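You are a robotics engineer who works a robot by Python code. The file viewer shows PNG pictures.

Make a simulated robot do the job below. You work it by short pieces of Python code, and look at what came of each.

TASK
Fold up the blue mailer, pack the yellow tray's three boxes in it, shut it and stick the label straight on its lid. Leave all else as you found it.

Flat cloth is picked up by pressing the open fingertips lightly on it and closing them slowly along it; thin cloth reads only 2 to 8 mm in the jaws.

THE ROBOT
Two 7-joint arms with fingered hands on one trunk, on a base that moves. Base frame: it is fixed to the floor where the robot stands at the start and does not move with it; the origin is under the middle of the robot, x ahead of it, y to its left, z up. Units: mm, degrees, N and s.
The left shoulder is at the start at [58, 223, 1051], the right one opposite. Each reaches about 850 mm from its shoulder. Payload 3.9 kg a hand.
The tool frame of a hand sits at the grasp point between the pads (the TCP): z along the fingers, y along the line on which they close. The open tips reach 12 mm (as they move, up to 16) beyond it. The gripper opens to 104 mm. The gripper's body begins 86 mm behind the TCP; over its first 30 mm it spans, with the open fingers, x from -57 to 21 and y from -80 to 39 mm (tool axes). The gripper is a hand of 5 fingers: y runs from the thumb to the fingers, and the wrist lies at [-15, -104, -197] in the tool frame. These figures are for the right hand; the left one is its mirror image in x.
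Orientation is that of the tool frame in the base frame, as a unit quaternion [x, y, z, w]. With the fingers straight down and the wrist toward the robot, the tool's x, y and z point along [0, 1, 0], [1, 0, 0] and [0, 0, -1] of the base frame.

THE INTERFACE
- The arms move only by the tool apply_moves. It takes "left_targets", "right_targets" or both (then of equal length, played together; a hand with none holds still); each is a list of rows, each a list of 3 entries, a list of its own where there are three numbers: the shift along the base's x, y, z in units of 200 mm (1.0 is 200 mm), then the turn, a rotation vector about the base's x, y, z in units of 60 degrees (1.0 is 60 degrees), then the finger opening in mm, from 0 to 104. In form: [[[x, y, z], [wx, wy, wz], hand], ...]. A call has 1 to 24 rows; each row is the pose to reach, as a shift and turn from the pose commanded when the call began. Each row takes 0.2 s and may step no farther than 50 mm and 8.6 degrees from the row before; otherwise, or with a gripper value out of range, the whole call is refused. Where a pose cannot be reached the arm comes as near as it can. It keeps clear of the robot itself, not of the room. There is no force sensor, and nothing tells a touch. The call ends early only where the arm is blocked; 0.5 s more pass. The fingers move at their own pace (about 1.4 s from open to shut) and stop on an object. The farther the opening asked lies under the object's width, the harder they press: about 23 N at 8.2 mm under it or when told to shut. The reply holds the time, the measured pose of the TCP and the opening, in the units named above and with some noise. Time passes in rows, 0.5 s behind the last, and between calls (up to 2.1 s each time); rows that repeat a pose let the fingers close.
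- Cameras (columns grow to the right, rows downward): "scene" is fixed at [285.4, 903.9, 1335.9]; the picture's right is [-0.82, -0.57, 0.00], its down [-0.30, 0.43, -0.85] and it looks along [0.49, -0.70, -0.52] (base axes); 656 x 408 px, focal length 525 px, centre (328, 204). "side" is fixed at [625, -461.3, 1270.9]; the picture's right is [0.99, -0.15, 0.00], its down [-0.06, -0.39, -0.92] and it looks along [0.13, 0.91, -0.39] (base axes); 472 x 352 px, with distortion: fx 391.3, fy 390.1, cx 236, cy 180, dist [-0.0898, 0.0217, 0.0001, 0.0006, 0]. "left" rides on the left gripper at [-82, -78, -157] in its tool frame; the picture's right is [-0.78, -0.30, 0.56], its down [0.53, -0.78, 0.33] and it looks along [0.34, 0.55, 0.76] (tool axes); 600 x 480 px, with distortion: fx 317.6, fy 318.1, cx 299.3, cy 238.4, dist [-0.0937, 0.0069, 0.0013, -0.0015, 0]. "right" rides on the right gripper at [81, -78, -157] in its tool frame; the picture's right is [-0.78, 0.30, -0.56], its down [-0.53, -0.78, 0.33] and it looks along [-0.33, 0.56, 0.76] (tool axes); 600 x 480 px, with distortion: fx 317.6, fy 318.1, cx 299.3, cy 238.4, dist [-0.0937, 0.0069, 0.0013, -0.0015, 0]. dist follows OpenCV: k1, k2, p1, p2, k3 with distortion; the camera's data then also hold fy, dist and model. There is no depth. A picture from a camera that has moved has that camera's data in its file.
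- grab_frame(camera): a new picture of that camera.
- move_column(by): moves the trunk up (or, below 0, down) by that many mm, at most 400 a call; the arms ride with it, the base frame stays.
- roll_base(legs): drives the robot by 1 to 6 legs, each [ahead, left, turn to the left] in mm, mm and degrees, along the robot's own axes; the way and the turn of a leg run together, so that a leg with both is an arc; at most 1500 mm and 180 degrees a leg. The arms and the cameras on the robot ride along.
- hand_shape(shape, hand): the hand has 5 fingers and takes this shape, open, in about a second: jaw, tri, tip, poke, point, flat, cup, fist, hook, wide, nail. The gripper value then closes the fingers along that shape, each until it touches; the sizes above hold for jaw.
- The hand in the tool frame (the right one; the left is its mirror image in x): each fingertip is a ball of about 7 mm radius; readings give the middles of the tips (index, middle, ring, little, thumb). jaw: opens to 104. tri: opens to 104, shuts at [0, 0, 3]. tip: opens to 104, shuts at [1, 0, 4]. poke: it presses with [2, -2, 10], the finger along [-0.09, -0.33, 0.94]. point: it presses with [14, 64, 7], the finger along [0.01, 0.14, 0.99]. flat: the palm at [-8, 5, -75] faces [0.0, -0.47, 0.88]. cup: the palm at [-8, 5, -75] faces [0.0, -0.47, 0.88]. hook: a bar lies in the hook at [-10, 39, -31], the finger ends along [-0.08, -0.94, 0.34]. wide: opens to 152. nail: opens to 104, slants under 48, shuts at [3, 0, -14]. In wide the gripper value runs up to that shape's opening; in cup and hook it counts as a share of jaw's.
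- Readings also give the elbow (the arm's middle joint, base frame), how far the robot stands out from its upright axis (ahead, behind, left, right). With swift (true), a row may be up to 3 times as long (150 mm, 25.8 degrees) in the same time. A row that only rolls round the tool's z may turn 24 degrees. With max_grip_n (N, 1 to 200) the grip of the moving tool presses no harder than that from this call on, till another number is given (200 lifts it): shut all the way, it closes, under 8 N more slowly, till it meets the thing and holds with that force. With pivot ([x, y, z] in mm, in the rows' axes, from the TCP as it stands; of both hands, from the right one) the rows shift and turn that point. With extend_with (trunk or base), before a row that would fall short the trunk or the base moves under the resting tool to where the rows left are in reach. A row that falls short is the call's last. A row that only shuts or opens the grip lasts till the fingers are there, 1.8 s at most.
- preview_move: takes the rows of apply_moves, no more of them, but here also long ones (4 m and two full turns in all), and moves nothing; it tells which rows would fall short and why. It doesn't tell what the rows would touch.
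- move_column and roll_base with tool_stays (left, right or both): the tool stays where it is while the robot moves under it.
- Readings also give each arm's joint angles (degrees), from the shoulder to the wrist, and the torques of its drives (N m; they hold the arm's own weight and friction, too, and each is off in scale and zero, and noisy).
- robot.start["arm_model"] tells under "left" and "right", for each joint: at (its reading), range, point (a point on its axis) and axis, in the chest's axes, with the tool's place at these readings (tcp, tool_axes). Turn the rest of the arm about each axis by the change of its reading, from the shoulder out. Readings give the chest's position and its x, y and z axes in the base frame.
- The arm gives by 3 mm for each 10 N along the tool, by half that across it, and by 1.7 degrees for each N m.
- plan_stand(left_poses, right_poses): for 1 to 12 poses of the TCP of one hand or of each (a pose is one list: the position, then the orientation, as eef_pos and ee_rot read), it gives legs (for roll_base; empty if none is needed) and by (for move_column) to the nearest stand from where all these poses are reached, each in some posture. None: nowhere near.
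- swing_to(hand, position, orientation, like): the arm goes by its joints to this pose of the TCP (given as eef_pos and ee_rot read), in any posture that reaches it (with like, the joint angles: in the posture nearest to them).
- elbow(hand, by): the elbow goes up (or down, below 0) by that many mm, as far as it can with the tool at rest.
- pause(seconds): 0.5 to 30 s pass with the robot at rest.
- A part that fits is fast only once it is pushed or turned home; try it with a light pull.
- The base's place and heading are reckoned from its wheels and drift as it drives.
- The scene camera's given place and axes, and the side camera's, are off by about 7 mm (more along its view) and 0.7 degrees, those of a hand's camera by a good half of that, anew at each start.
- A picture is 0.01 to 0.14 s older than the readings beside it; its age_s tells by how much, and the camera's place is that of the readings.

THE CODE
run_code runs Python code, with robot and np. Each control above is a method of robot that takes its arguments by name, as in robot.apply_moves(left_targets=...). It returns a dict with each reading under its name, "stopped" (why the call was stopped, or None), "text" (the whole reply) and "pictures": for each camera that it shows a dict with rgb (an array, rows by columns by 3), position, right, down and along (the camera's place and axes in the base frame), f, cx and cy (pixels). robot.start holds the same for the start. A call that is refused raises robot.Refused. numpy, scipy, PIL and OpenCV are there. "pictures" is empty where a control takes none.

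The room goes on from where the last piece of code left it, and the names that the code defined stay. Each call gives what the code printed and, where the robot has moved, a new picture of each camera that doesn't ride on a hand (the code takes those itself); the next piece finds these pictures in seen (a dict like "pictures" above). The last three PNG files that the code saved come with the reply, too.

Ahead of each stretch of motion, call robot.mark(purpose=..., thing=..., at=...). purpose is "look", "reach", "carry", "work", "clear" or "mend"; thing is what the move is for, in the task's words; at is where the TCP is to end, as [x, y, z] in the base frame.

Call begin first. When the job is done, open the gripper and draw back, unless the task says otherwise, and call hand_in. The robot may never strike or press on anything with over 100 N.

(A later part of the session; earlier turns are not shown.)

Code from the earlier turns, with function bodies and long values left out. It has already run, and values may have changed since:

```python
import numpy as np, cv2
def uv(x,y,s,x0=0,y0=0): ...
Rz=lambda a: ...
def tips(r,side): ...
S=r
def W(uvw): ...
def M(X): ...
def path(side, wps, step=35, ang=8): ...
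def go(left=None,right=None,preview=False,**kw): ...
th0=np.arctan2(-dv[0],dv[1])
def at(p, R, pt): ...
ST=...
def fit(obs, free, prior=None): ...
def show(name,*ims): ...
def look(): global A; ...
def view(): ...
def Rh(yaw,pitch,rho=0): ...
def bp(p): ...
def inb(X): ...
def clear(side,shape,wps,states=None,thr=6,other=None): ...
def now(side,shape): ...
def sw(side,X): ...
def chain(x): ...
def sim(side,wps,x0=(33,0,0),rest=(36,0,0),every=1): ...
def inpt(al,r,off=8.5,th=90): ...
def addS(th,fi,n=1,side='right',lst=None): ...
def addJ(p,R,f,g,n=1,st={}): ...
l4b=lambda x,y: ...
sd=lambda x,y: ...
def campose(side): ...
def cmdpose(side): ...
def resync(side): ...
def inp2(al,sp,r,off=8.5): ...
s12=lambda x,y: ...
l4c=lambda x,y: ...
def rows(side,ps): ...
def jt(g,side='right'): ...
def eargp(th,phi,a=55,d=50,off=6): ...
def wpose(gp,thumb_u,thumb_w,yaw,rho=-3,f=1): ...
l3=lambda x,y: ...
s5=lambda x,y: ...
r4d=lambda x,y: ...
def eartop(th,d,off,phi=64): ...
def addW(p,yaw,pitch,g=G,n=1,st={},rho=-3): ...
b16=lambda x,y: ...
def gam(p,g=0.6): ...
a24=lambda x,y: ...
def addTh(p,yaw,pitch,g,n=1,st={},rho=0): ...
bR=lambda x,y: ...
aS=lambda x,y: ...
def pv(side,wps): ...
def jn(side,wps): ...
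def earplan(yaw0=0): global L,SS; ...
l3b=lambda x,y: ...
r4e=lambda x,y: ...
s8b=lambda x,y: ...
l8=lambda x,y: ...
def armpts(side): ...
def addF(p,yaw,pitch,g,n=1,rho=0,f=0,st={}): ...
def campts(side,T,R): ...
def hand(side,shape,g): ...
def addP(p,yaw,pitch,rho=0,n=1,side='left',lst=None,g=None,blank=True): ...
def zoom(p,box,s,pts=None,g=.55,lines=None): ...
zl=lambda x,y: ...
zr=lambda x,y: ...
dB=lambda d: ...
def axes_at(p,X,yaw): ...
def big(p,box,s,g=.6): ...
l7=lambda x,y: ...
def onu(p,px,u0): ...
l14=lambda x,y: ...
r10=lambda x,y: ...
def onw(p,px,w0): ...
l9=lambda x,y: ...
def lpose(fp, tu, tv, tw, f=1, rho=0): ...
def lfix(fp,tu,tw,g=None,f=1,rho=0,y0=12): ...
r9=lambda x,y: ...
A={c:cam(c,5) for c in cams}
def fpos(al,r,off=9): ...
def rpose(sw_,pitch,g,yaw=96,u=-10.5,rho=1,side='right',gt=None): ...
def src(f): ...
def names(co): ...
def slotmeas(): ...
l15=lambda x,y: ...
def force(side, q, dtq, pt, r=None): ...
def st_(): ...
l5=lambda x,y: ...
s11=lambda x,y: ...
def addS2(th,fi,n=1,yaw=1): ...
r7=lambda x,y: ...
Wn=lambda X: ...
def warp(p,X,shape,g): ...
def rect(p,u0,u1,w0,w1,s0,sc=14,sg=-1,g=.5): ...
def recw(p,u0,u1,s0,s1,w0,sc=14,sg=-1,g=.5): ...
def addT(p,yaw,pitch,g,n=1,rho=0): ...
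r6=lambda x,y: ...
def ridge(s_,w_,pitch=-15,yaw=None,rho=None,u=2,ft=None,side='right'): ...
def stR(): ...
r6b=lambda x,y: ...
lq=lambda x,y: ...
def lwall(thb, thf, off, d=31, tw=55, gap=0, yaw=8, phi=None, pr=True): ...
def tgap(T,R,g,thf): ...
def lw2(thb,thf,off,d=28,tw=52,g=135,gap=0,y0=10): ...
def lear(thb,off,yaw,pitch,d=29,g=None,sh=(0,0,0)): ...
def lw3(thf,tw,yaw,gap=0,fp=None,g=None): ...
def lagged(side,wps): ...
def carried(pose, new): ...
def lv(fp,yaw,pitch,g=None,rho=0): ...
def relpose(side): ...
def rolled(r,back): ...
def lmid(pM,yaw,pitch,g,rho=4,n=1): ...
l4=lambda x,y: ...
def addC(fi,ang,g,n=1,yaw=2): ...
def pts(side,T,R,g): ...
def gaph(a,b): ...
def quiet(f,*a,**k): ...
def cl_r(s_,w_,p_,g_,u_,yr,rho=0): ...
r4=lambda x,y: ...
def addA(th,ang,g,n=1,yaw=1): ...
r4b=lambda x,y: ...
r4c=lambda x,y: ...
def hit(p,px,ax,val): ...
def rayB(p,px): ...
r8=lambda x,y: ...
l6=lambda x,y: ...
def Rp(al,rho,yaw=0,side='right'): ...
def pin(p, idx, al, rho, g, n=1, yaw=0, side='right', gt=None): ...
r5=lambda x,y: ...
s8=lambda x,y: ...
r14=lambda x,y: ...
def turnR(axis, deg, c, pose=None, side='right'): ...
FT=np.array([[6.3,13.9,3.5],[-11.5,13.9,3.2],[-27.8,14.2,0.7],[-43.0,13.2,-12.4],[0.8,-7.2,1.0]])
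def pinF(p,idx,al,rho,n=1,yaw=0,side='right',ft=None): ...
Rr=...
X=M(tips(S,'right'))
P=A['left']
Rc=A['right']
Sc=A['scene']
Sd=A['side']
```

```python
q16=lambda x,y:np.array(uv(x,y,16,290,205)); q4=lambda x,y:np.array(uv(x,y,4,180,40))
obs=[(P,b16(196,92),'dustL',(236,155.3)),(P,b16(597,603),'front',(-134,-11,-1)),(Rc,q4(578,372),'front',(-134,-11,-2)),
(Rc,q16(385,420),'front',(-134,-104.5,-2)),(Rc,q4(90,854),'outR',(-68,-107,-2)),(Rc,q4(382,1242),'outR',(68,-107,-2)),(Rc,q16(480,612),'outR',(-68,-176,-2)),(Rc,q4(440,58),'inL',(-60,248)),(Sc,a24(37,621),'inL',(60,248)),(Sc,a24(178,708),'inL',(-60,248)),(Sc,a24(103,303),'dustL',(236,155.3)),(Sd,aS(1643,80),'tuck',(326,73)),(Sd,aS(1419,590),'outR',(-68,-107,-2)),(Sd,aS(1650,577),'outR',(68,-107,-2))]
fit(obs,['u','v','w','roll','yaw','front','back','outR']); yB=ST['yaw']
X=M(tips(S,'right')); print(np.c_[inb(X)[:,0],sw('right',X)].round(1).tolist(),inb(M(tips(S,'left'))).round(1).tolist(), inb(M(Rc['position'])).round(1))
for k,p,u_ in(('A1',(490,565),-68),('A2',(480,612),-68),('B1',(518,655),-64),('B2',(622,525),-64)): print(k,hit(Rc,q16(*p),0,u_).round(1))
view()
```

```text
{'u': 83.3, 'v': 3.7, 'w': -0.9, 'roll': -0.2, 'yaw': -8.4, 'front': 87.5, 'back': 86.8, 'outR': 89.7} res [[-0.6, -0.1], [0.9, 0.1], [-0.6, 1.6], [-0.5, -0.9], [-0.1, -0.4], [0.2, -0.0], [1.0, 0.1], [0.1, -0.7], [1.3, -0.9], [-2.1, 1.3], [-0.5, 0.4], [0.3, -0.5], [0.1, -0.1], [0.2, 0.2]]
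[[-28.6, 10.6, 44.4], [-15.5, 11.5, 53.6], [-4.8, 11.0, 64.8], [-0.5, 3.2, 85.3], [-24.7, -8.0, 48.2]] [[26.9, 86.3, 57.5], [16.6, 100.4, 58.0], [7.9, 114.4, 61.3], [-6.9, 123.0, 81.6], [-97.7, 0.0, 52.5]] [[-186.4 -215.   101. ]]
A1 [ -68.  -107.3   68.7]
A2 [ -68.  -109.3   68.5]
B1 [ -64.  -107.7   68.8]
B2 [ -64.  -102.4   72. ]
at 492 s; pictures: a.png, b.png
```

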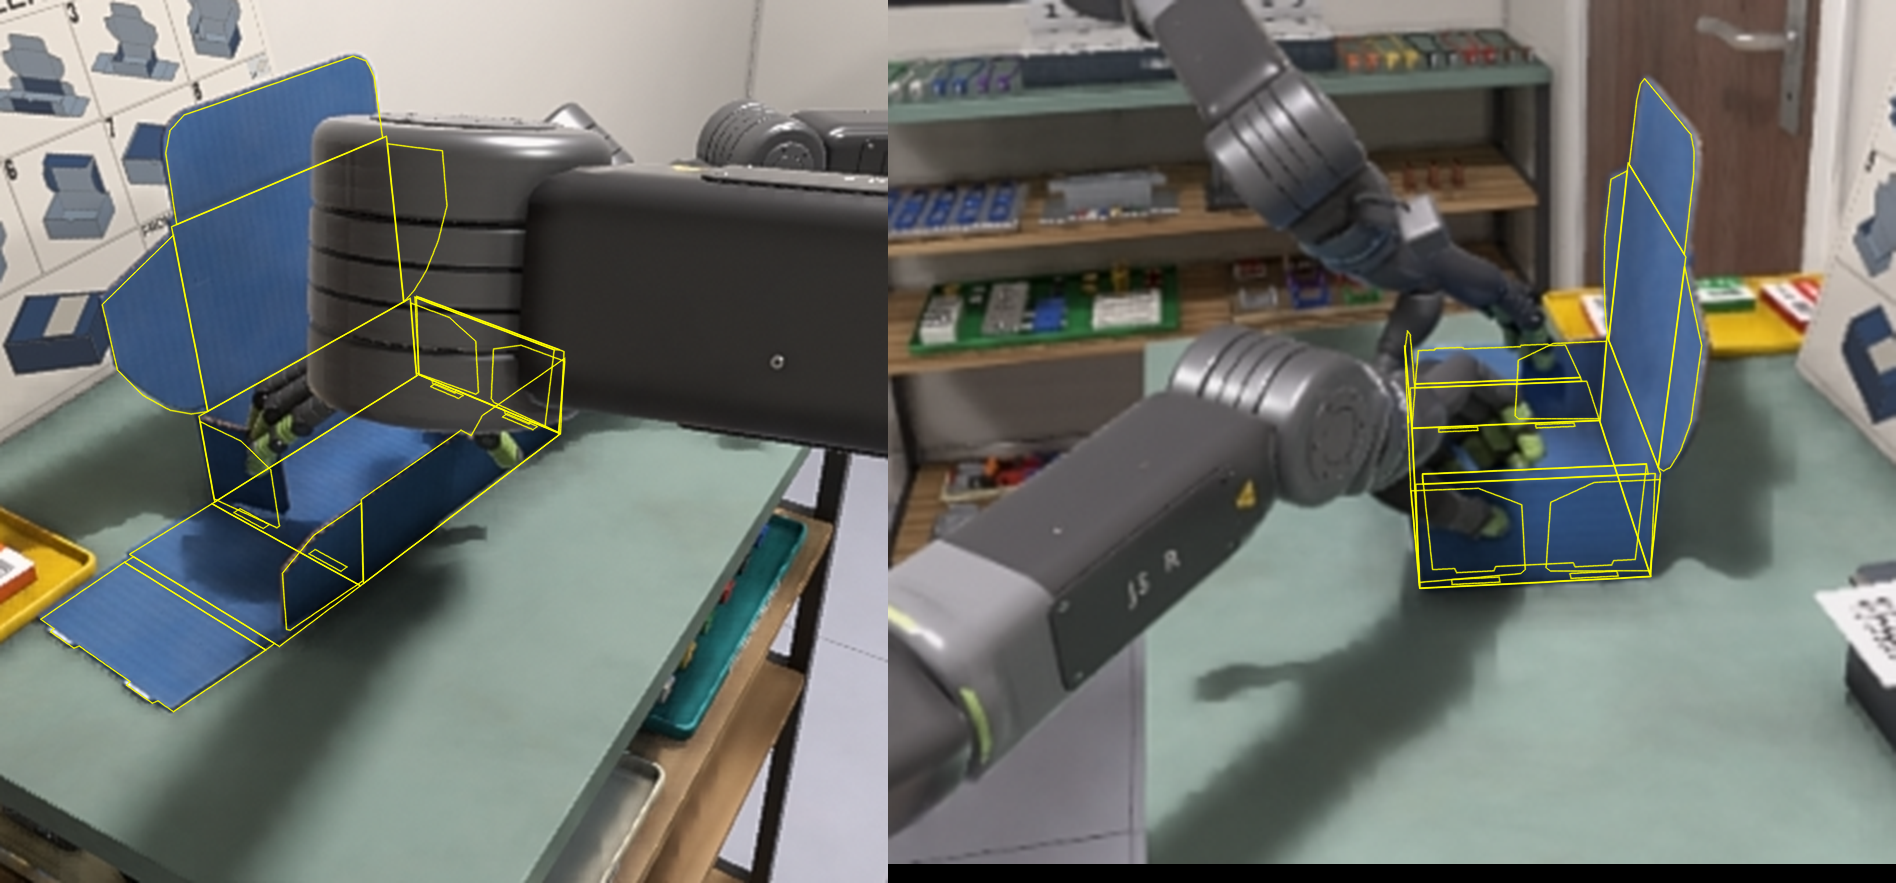

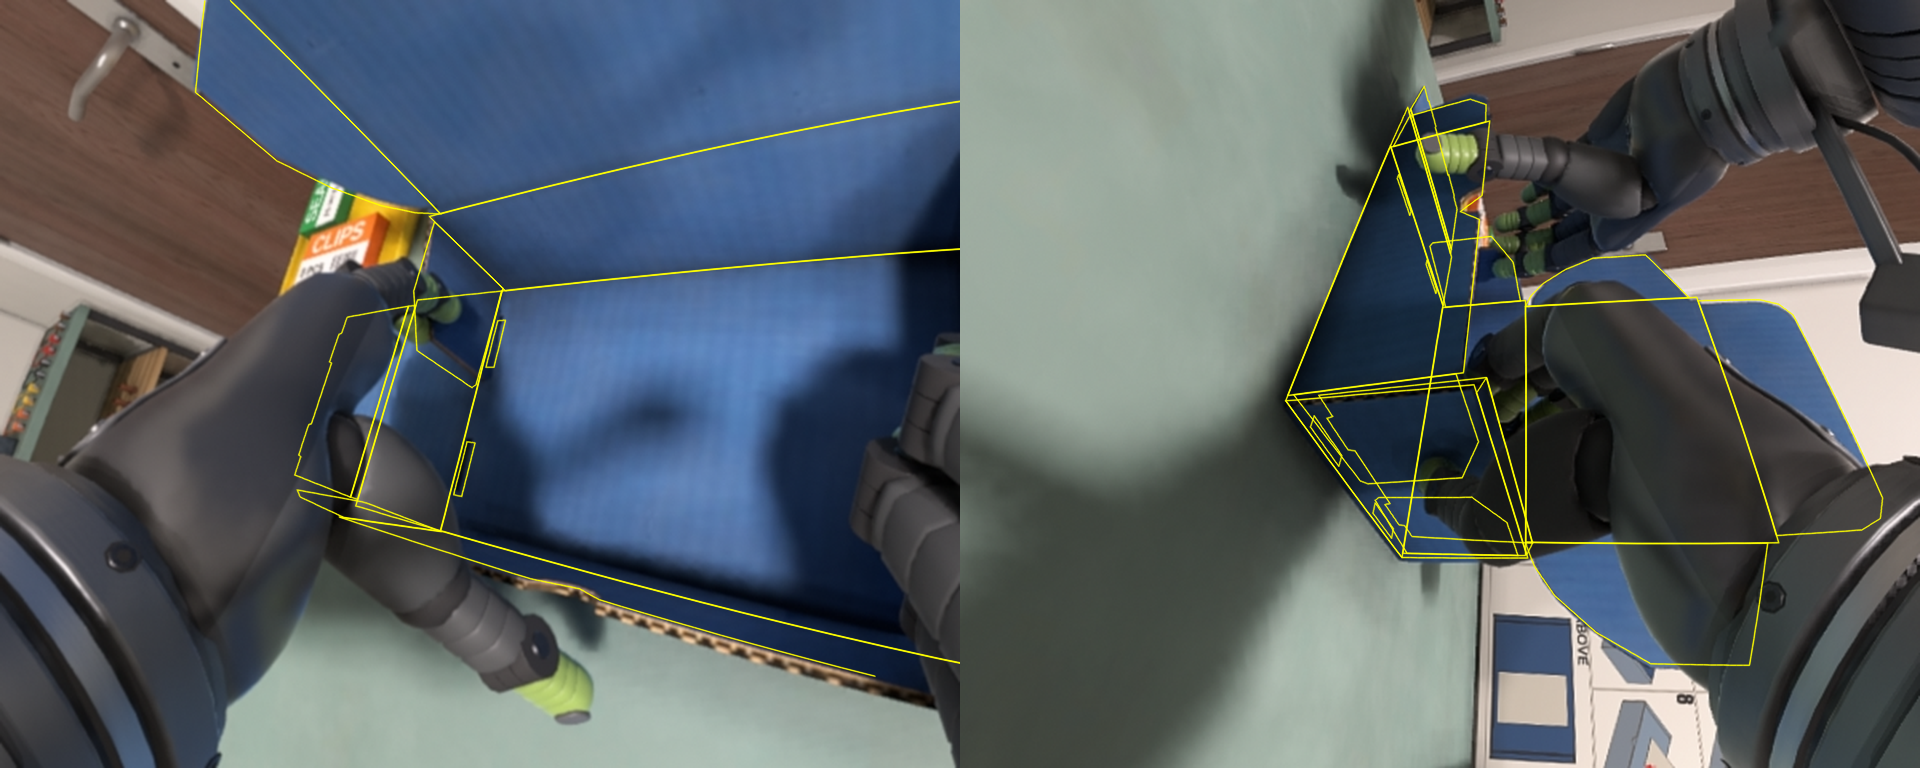

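```python
ST.update(w=0,roll=0); tq_f=np.array([13.4,4.5,6.2,4.8,0.25,1.1,0.2])
T,R=turnR([1,0,0],-3,[-24,-105,46])
Rr=[(T+dB([-1,-0.5,-5]),R,0.,2),(T+dB([-1,-2.5,-18]),R,0.,6),(None,None,None,1)]
robot.mark(purpose='work',thing='blue mailer right side wall: press its top down',at=[float(x) for x in W(Rr[1][0])])
go(right=Rr,max_grip_n=14); look()
def stP(side='right'):
    X=M(tips(S,side)); print(np.c_[inb(X)[:,0],sw(side,X)].round(1).tolist(),np.round(S[side+'_fingertips'],1).tolist())
    print('F',force(side,S[side+'_joint angles'],np.array(S[side+'_joint torques'])-tq_f,[-15,8,0]))
stP()
show('l.png',big(A['right'],(295,200,375,275),15,g=.35),big(A['side'],(215,180,285,250),10,g=.6))
```

```text
left tcp [52.12 56.15 45.61] err [-3.17  1.05  1.11] 0.4deg g 138.3 q [  90.   14. -107.   89.   51.  -86.  111.] tq [19.42, -0.65, 6.75, -0.51, -0.6, -0.14, -0.17]
   tips [[121.8, 86.3, 57.3], [112.8, 101.8, 57.0], [106.2, 116.9, 60.2], [92.7, 127.5, 80.5], [-14.9, 19.1, 51.2]]
right tcp [  42.54 -100.51   32.91] err [-0.69  4.76 13.89] 1.5deg g 14.5 q [ 42.  44. -55. 104.  56. -35. -47.] tq [2.58, 7.49, -1.79, -0.68, 0.15, -2.2, 0.31]
   tips [[41.4, -86.4, 29.6], [54.5, -88.6, 39.7], [65.0, -91.0, 52.2], [70.9, -94.7, 72.6], [44.9, -106.8, 34.7]]
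  >> right joints allow a turn about the tool's z of: [80.0, -120.0]
[[-28.4, 11.8, 30.6], [-15.1, 11.4, 40.7], [-4.4, 10.6, 53.2], [2.0, 7.8, 73.6], [-22.0, -8.0, 35.7]] [[5.5, 13.2, 2.8], [-11.2, 13.9, 3.4], [-27.4, 14.6, 0.4], [-45.3, 15.0, -11.6], [-4.0, -5.7, -0.3]]
F (array([-0.2,  1.4, 19.5]), array([-0.7,  0.3, -0.1,  0.4, -0.3,  0.4, -0.2]))
at 494 s; pictures: scene, side, a.png, b.png, l.png
```

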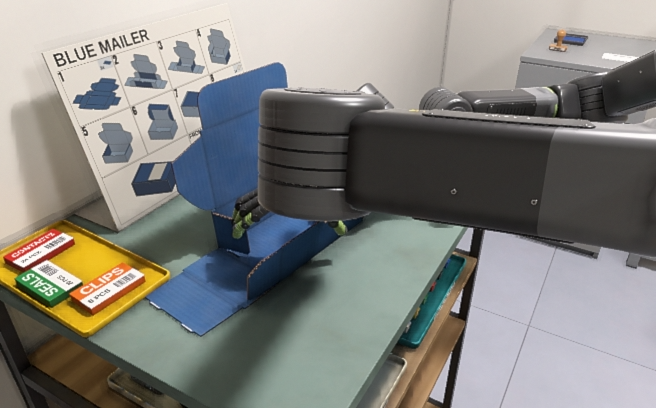

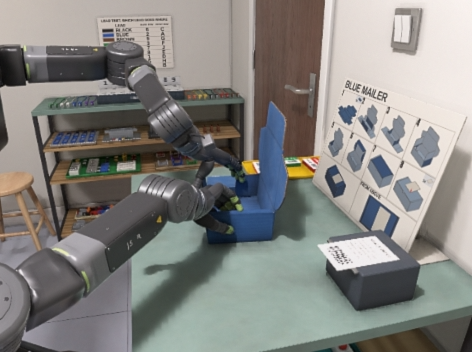

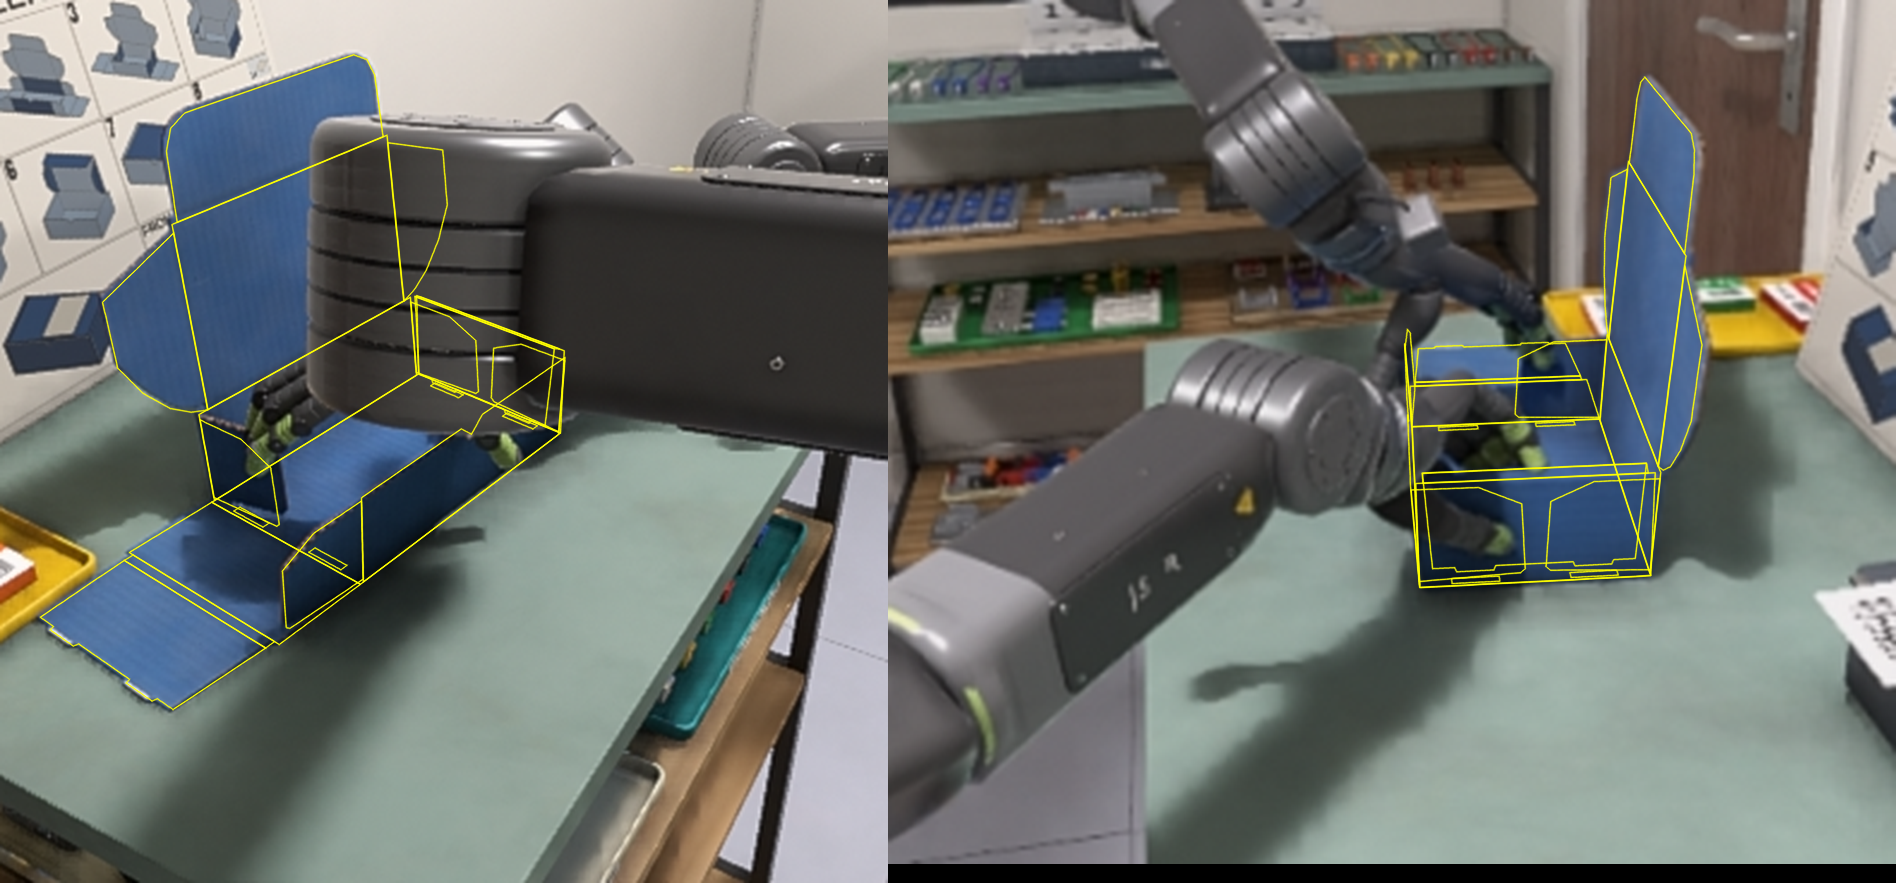

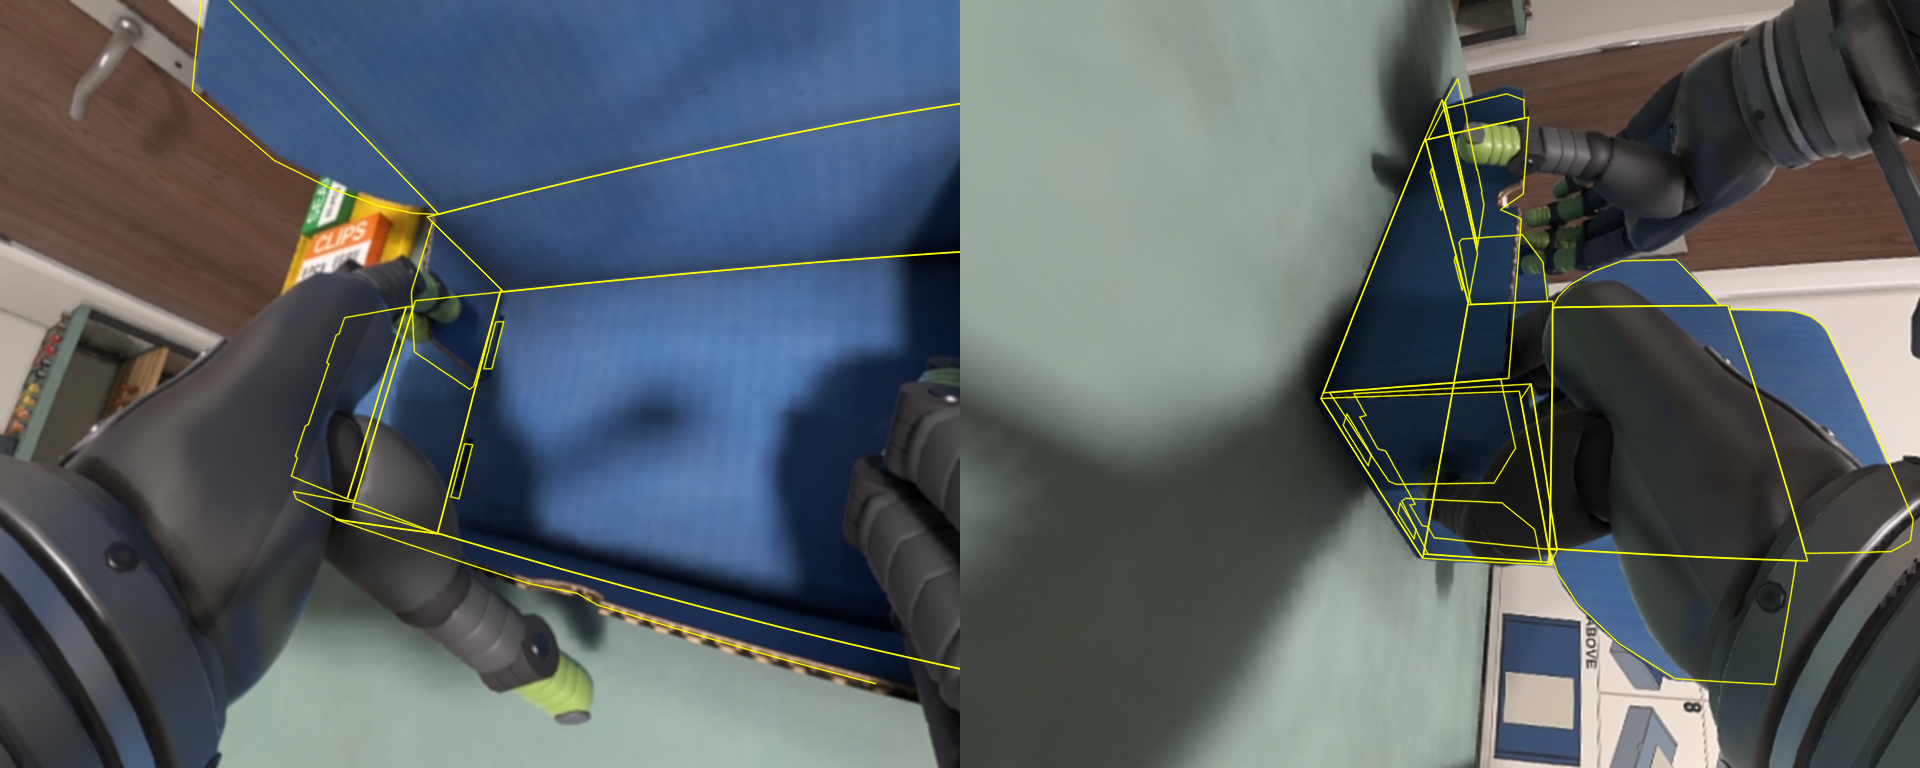

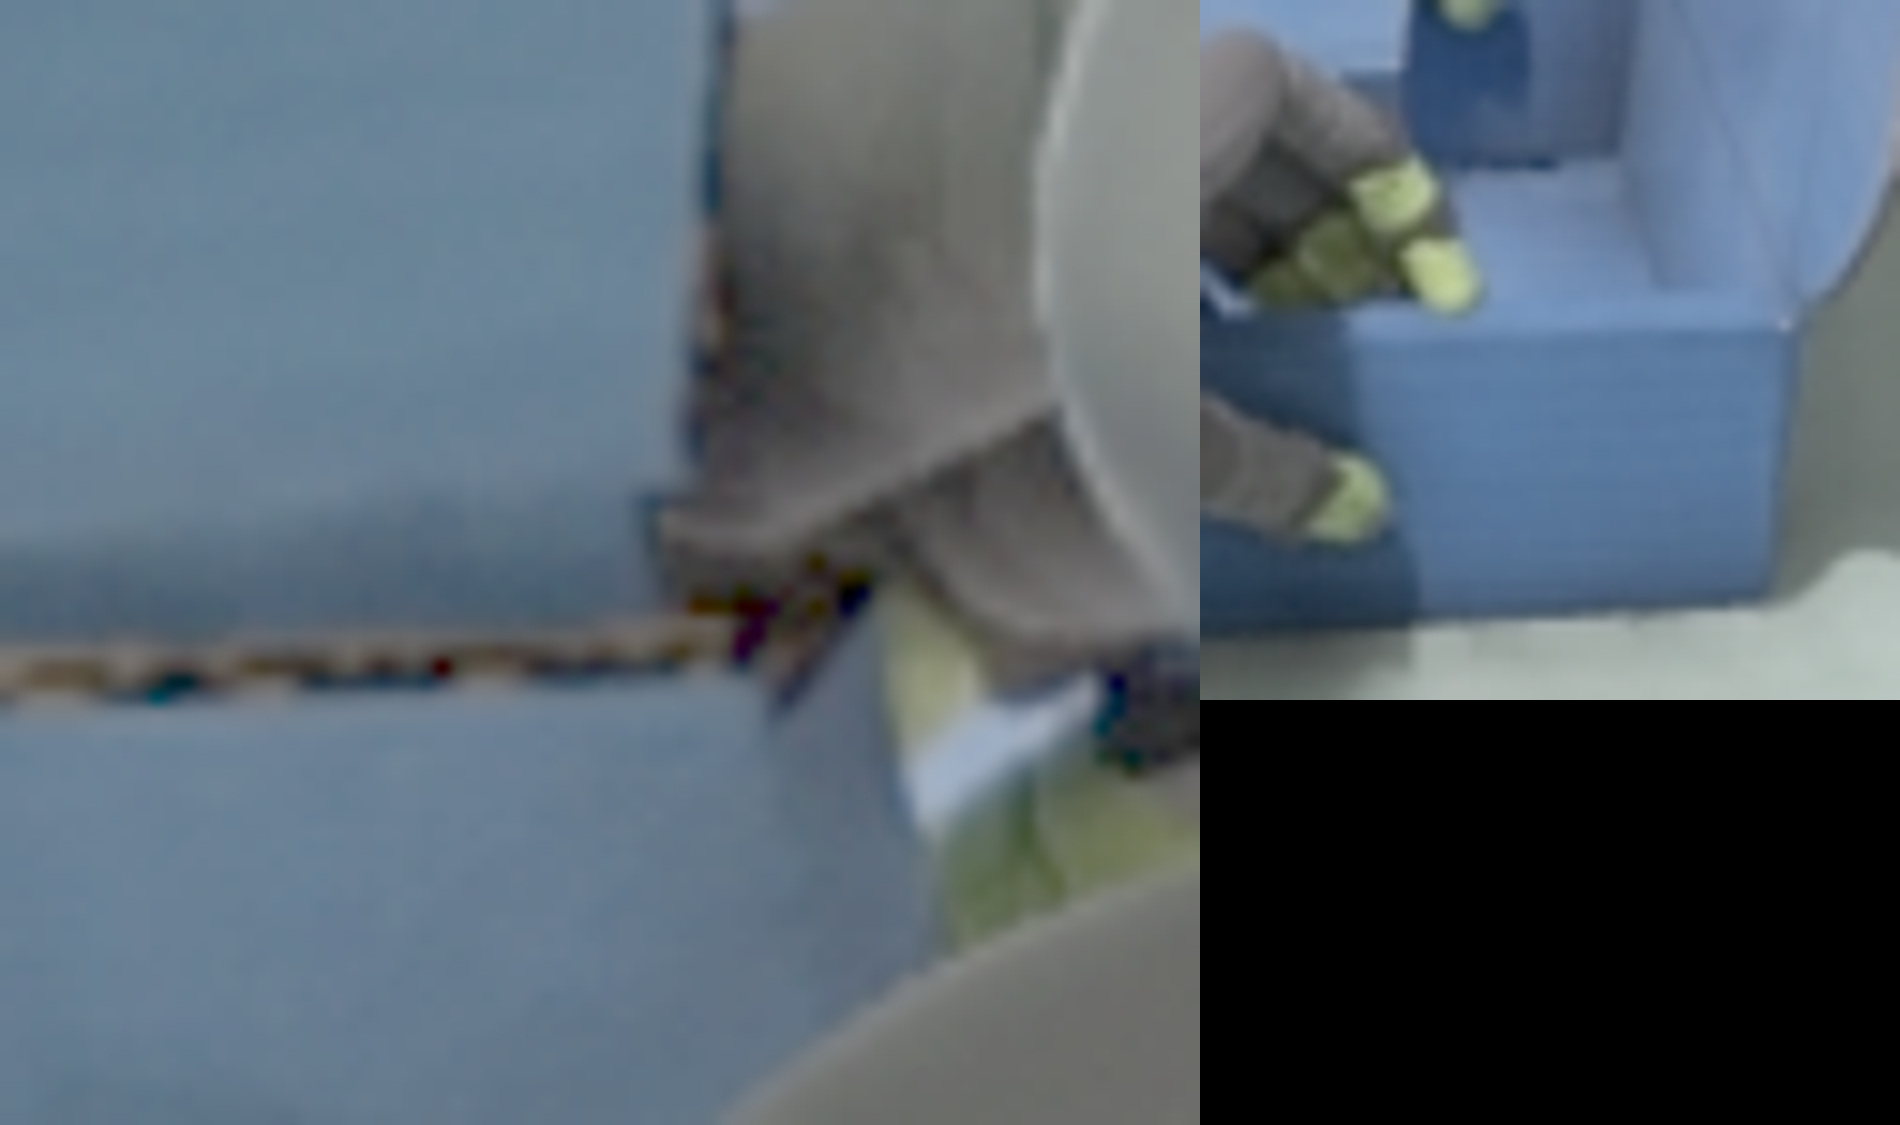

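```python
Rc=A['right']
q15=lambda x,y:np.array(uv(x,y,15,295,200))
for k,p,u_ in(('B1',(772,725),-64),('B2',(880,590),-64)): print(k,hit(Rc,q15(*p),0,u_).round(1))
print(ST)
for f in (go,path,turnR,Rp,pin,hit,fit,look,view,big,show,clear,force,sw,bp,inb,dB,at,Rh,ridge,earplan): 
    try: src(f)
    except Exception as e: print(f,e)
```

```text
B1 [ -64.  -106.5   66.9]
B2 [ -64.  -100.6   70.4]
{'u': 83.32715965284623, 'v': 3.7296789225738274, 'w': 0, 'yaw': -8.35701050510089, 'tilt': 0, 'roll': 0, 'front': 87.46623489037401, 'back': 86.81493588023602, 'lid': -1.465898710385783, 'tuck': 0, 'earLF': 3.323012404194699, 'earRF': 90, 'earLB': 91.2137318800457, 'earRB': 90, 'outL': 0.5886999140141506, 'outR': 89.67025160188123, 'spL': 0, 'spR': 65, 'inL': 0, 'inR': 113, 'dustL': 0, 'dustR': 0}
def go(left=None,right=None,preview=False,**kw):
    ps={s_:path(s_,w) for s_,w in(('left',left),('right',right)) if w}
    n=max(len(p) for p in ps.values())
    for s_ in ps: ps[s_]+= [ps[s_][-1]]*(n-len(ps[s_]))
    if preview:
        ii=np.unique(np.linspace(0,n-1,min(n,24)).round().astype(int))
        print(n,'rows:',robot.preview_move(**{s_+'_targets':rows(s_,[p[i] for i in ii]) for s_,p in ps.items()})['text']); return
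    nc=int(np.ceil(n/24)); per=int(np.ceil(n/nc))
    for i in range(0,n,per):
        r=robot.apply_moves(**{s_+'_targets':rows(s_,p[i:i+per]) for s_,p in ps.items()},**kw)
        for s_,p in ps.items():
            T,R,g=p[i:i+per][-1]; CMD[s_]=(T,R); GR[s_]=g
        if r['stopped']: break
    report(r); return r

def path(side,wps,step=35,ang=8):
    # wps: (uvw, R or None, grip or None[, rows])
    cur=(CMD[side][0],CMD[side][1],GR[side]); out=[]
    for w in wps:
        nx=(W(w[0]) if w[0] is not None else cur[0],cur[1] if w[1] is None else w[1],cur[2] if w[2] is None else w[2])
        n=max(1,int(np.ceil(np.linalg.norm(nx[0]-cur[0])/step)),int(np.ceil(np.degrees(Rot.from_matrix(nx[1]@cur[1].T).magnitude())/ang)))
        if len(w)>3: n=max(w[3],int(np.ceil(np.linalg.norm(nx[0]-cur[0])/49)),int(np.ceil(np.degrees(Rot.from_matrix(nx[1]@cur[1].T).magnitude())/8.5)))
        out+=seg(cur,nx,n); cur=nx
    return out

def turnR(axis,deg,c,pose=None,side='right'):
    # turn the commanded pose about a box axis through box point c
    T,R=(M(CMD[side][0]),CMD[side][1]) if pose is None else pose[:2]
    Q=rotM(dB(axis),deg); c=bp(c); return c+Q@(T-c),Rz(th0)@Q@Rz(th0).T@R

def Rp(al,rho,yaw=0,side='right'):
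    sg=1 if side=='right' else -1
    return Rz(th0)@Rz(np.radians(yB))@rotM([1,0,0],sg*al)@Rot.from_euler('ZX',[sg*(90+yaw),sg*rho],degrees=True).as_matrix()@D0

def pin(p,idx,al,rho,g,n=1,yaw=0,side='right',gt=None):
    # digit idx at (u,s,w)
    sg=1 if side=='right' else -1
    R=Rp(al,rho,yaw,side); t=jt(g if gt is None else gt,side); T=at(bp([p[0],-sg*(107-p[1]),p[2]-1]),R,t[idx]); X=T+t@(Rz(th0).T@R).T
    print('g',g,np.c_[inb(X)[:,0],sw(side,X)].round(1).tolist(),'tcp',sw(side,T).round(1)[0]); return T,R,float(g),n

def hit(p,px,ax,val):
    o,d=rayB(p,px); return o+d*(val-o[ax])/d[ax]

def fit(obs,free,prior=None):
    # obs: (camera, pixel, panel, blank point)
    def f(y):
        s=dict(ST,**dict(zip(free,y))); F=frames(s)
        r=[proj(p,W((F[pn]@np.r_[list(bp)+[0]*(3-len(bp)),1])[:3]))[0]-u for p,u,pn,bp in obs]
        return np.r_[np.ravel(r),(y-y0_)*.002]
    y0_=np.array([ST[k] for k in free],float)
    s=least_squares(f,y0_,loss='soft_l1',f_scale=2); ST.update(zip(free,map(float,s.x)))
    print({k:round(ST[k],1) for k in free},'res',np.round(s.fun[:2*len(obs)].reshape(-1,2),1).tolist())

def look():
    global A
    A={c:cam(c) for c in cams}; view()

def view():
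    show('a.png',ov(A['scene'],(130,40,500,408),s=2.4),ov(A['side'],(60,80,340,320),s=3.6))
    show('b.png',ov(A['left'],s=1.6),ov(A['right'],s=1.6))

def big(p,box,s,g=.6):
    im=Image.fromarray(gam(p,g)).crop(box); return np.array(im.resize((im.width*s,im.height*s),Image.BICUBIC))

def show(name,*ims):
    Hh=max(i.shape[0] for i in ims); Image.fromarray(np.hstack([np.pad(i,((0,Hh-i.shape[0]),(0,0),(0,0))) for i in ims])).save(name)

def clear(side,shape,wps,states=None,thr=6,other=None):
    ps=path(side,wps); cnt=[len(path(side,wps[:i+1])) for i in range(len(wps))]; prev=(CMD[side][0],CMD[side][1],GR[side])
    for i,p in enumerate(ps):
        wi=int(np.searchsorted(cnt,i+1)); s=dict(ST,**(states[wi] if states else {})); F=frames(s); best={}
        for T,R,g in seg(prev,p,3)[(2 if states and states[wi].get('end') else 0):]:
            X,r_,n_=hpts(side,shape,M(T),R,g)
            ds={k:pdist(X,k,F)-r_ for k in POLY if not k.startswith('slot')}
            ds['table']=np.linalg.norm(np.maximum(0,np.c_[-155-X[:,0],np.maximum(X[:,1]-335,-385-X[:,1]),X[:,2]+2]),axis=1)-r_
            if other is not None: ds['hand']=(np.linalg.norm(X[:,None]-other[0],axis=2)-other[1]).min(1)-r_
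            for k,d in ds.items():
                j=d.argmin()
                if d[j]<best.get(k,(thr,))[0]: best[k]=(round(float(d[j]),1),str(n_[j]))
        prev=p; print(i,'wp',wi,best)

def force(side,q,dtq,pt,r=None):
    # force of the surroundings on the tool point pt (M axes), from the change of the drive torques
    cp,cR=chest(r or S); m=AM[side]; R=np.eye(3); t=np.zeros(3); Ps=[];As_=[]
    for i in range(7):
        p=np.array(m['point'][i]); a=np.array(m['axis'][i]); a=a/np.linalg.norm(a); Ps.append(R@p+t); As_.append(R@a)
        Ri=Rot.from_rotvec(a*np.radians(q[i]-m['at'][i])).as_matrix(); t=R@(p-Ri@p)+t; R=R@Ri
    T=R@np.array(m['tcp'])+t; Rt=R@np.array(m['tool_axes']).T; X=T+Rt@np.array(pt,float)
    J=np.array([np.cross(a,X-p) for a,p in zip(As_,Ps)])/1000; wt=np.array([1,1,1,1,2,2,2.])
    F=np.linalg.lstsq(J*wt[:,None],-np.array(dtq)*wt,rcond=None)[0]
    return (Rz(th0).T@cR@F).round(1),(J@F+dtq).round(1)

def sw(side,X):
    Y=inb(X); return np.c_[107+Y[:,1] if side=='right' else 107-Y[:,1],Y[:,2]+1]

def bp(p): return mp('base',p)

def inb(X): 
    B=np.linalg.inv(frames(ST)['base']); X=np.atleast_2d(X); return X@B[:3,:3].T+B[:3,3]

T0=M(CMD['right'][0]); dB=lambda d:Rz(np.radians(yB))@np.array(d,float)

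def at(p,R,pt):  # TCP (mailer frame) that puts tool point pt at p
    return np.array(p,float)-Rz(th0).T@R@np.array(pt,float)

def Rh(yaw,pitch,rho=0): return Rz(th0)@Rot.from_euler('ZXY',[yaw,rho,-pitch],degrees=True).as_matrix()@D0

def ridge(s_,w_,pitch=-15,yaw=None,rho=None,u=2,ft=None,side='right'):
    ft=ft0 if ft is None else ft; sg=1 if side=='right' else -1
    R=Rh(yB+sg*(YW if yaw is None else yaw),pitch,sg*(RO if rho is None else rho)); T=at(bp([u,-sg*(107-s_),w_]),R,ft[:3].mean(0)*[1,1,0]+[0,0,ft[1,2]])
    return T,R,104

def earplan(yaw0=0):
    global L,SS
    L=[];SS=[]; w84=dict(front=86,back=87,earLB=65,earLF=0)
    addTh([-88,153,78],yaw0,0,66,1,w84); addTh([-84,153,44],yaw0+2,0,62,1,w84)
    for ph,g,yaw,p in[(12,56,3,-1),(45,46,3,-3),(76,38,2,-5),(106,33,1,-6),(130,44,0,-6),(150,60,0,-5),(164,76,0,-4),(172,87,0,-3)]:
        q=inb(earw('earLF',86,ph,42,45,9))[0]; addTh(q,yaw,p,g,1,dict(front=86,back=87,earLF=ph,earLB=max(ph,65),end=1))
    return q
at 494 s; pictures: none, as the robot has not moved
```

```python
look()
show('a.png',big(A['scene'],(150,100,450,330),3,g=.7),big(A['side'],(130,110,400,300),3.5,g=.6))
show('b.png',big(A['left'],(0,0,600,480),1.5,g=.5),big(A['right'],(0,0,600,480),1.5,g=.5))
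show('l.png',big(A['right'],(295,200,375,275),15,g=.35),big(A['side'],(215,180,285,250),10,g=.6))
```

```text
Traceback (most recent call last):
  File "code413", line 2, in <module>
    show('a.png',big(A['scene'],(150,100,450,330),3,g=.7),big(A['side'],(130,110,400,300),3.5,g=.6))
                                                          ~~~^^^^^^^^^^^^^^^^^^^^^^^^^^^^^^^^^^^^^^
  File "code164", line 12, in big
    im=Image.fromarray(gam(p,g)).crop(box); return np.array(im.resize((im.width*s,im.height*s),Image.BICUBIC))
                                                            ~~~~~~~~~^^^^^^^^^^^^^^^^^^^^^^^^^^^^^^^^^^^^^^^^
TypeError: 'float' object cannot be interpreted as an integer
at 494 s; pictures: a.png, b.png
```

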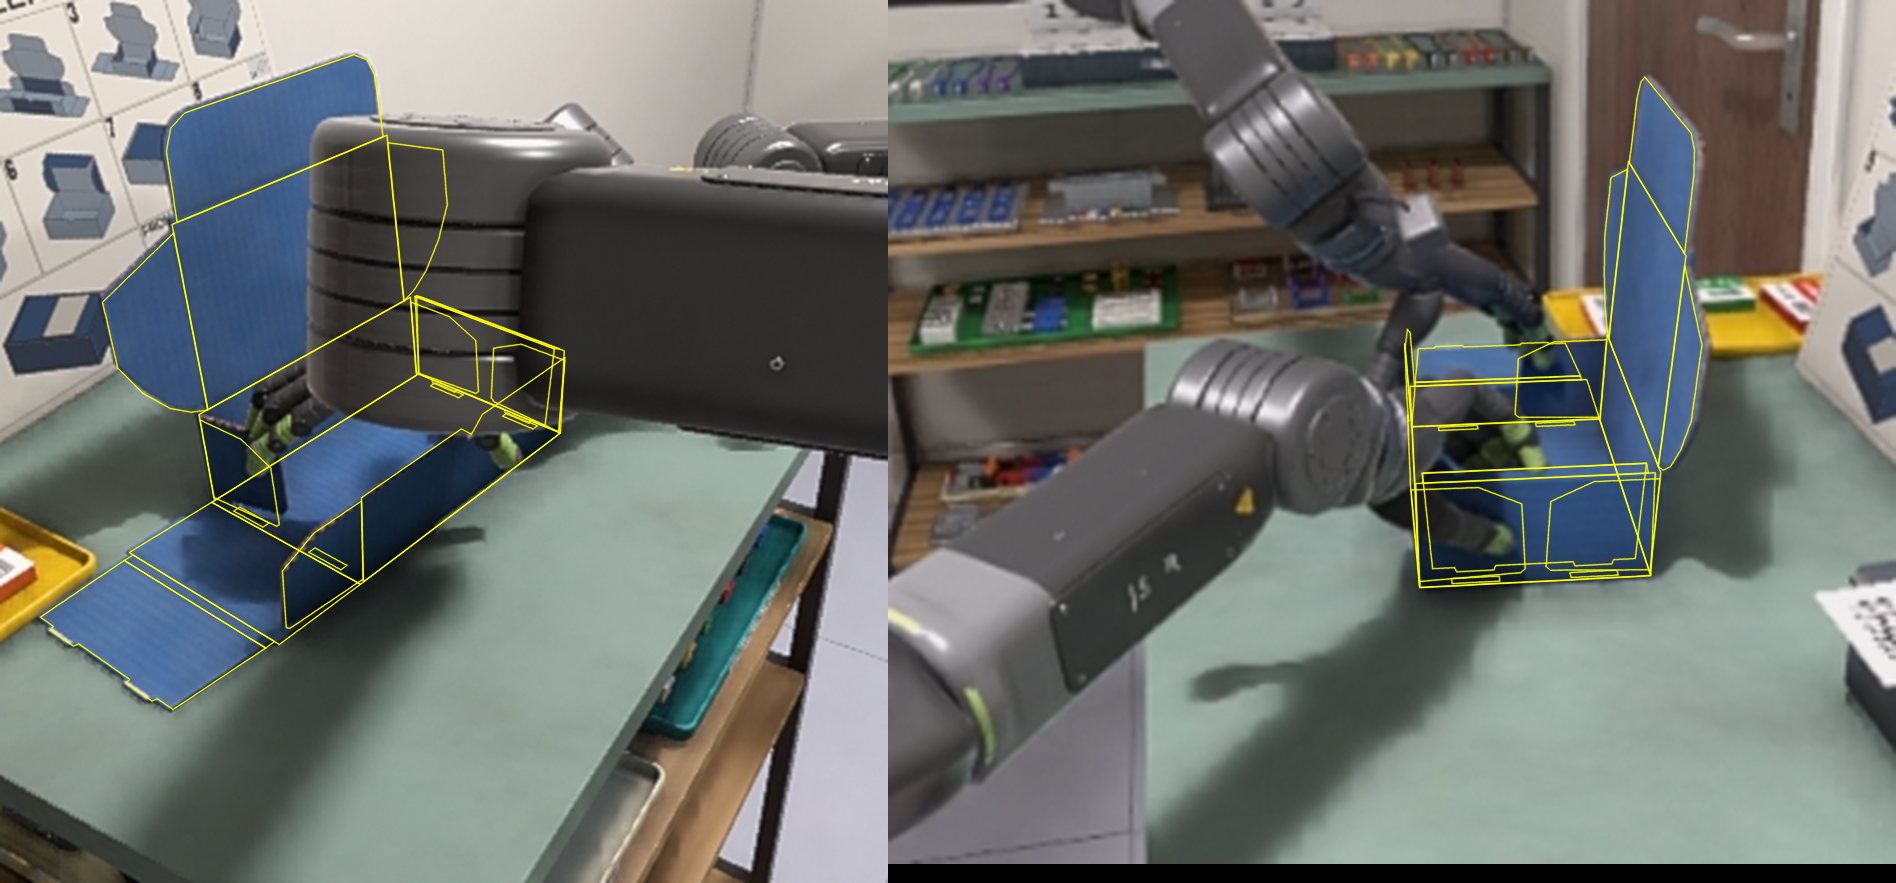

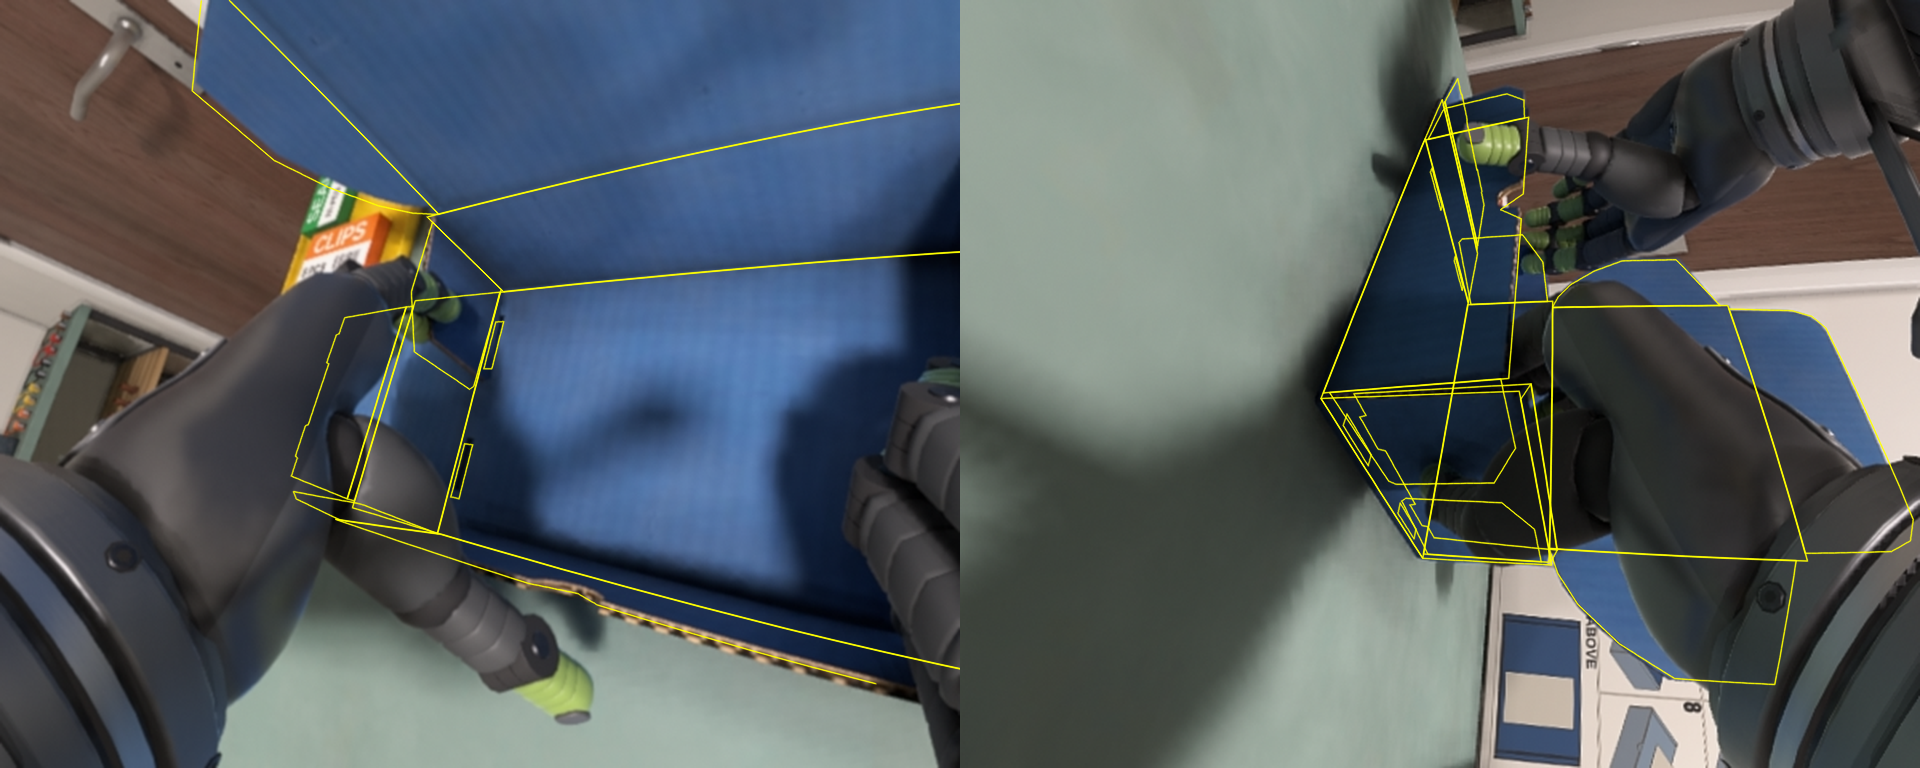

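```python
show('l.png',big(A['right'],(285,190,385,285),12,g=.35),big(A['side'],(205,180,295,250),10,g=.6))
show('a.png',big(A['right'],(200,200,400,380),6,g=.35))
show('b.png',big(A['scene'],(0,0,280,230),5,g=.9))
stP()
```

```text
[[-28.4, 11.8, 30.6], [-15.1, 11.4, 40.7], [-4.4, 10.6, 53.2], [2.0, 7.8, 73.6], [-22.0, -8.0, 35.7]] [[5.5, 13.2, 2.8], [-11.2, 13.9, 3.4], [-27.4, 14.6, 0.4], [-45.3, 15.0, -11.6], [-4.0, -5.7, -0.3]]
F (array([-0.2,  1.4, 19.5]), array([-0.7,  0.3, -0.1,  0.4, -0.3,  0.4, -0.2]))
at 494 s; pictures: a.png, b.png
```

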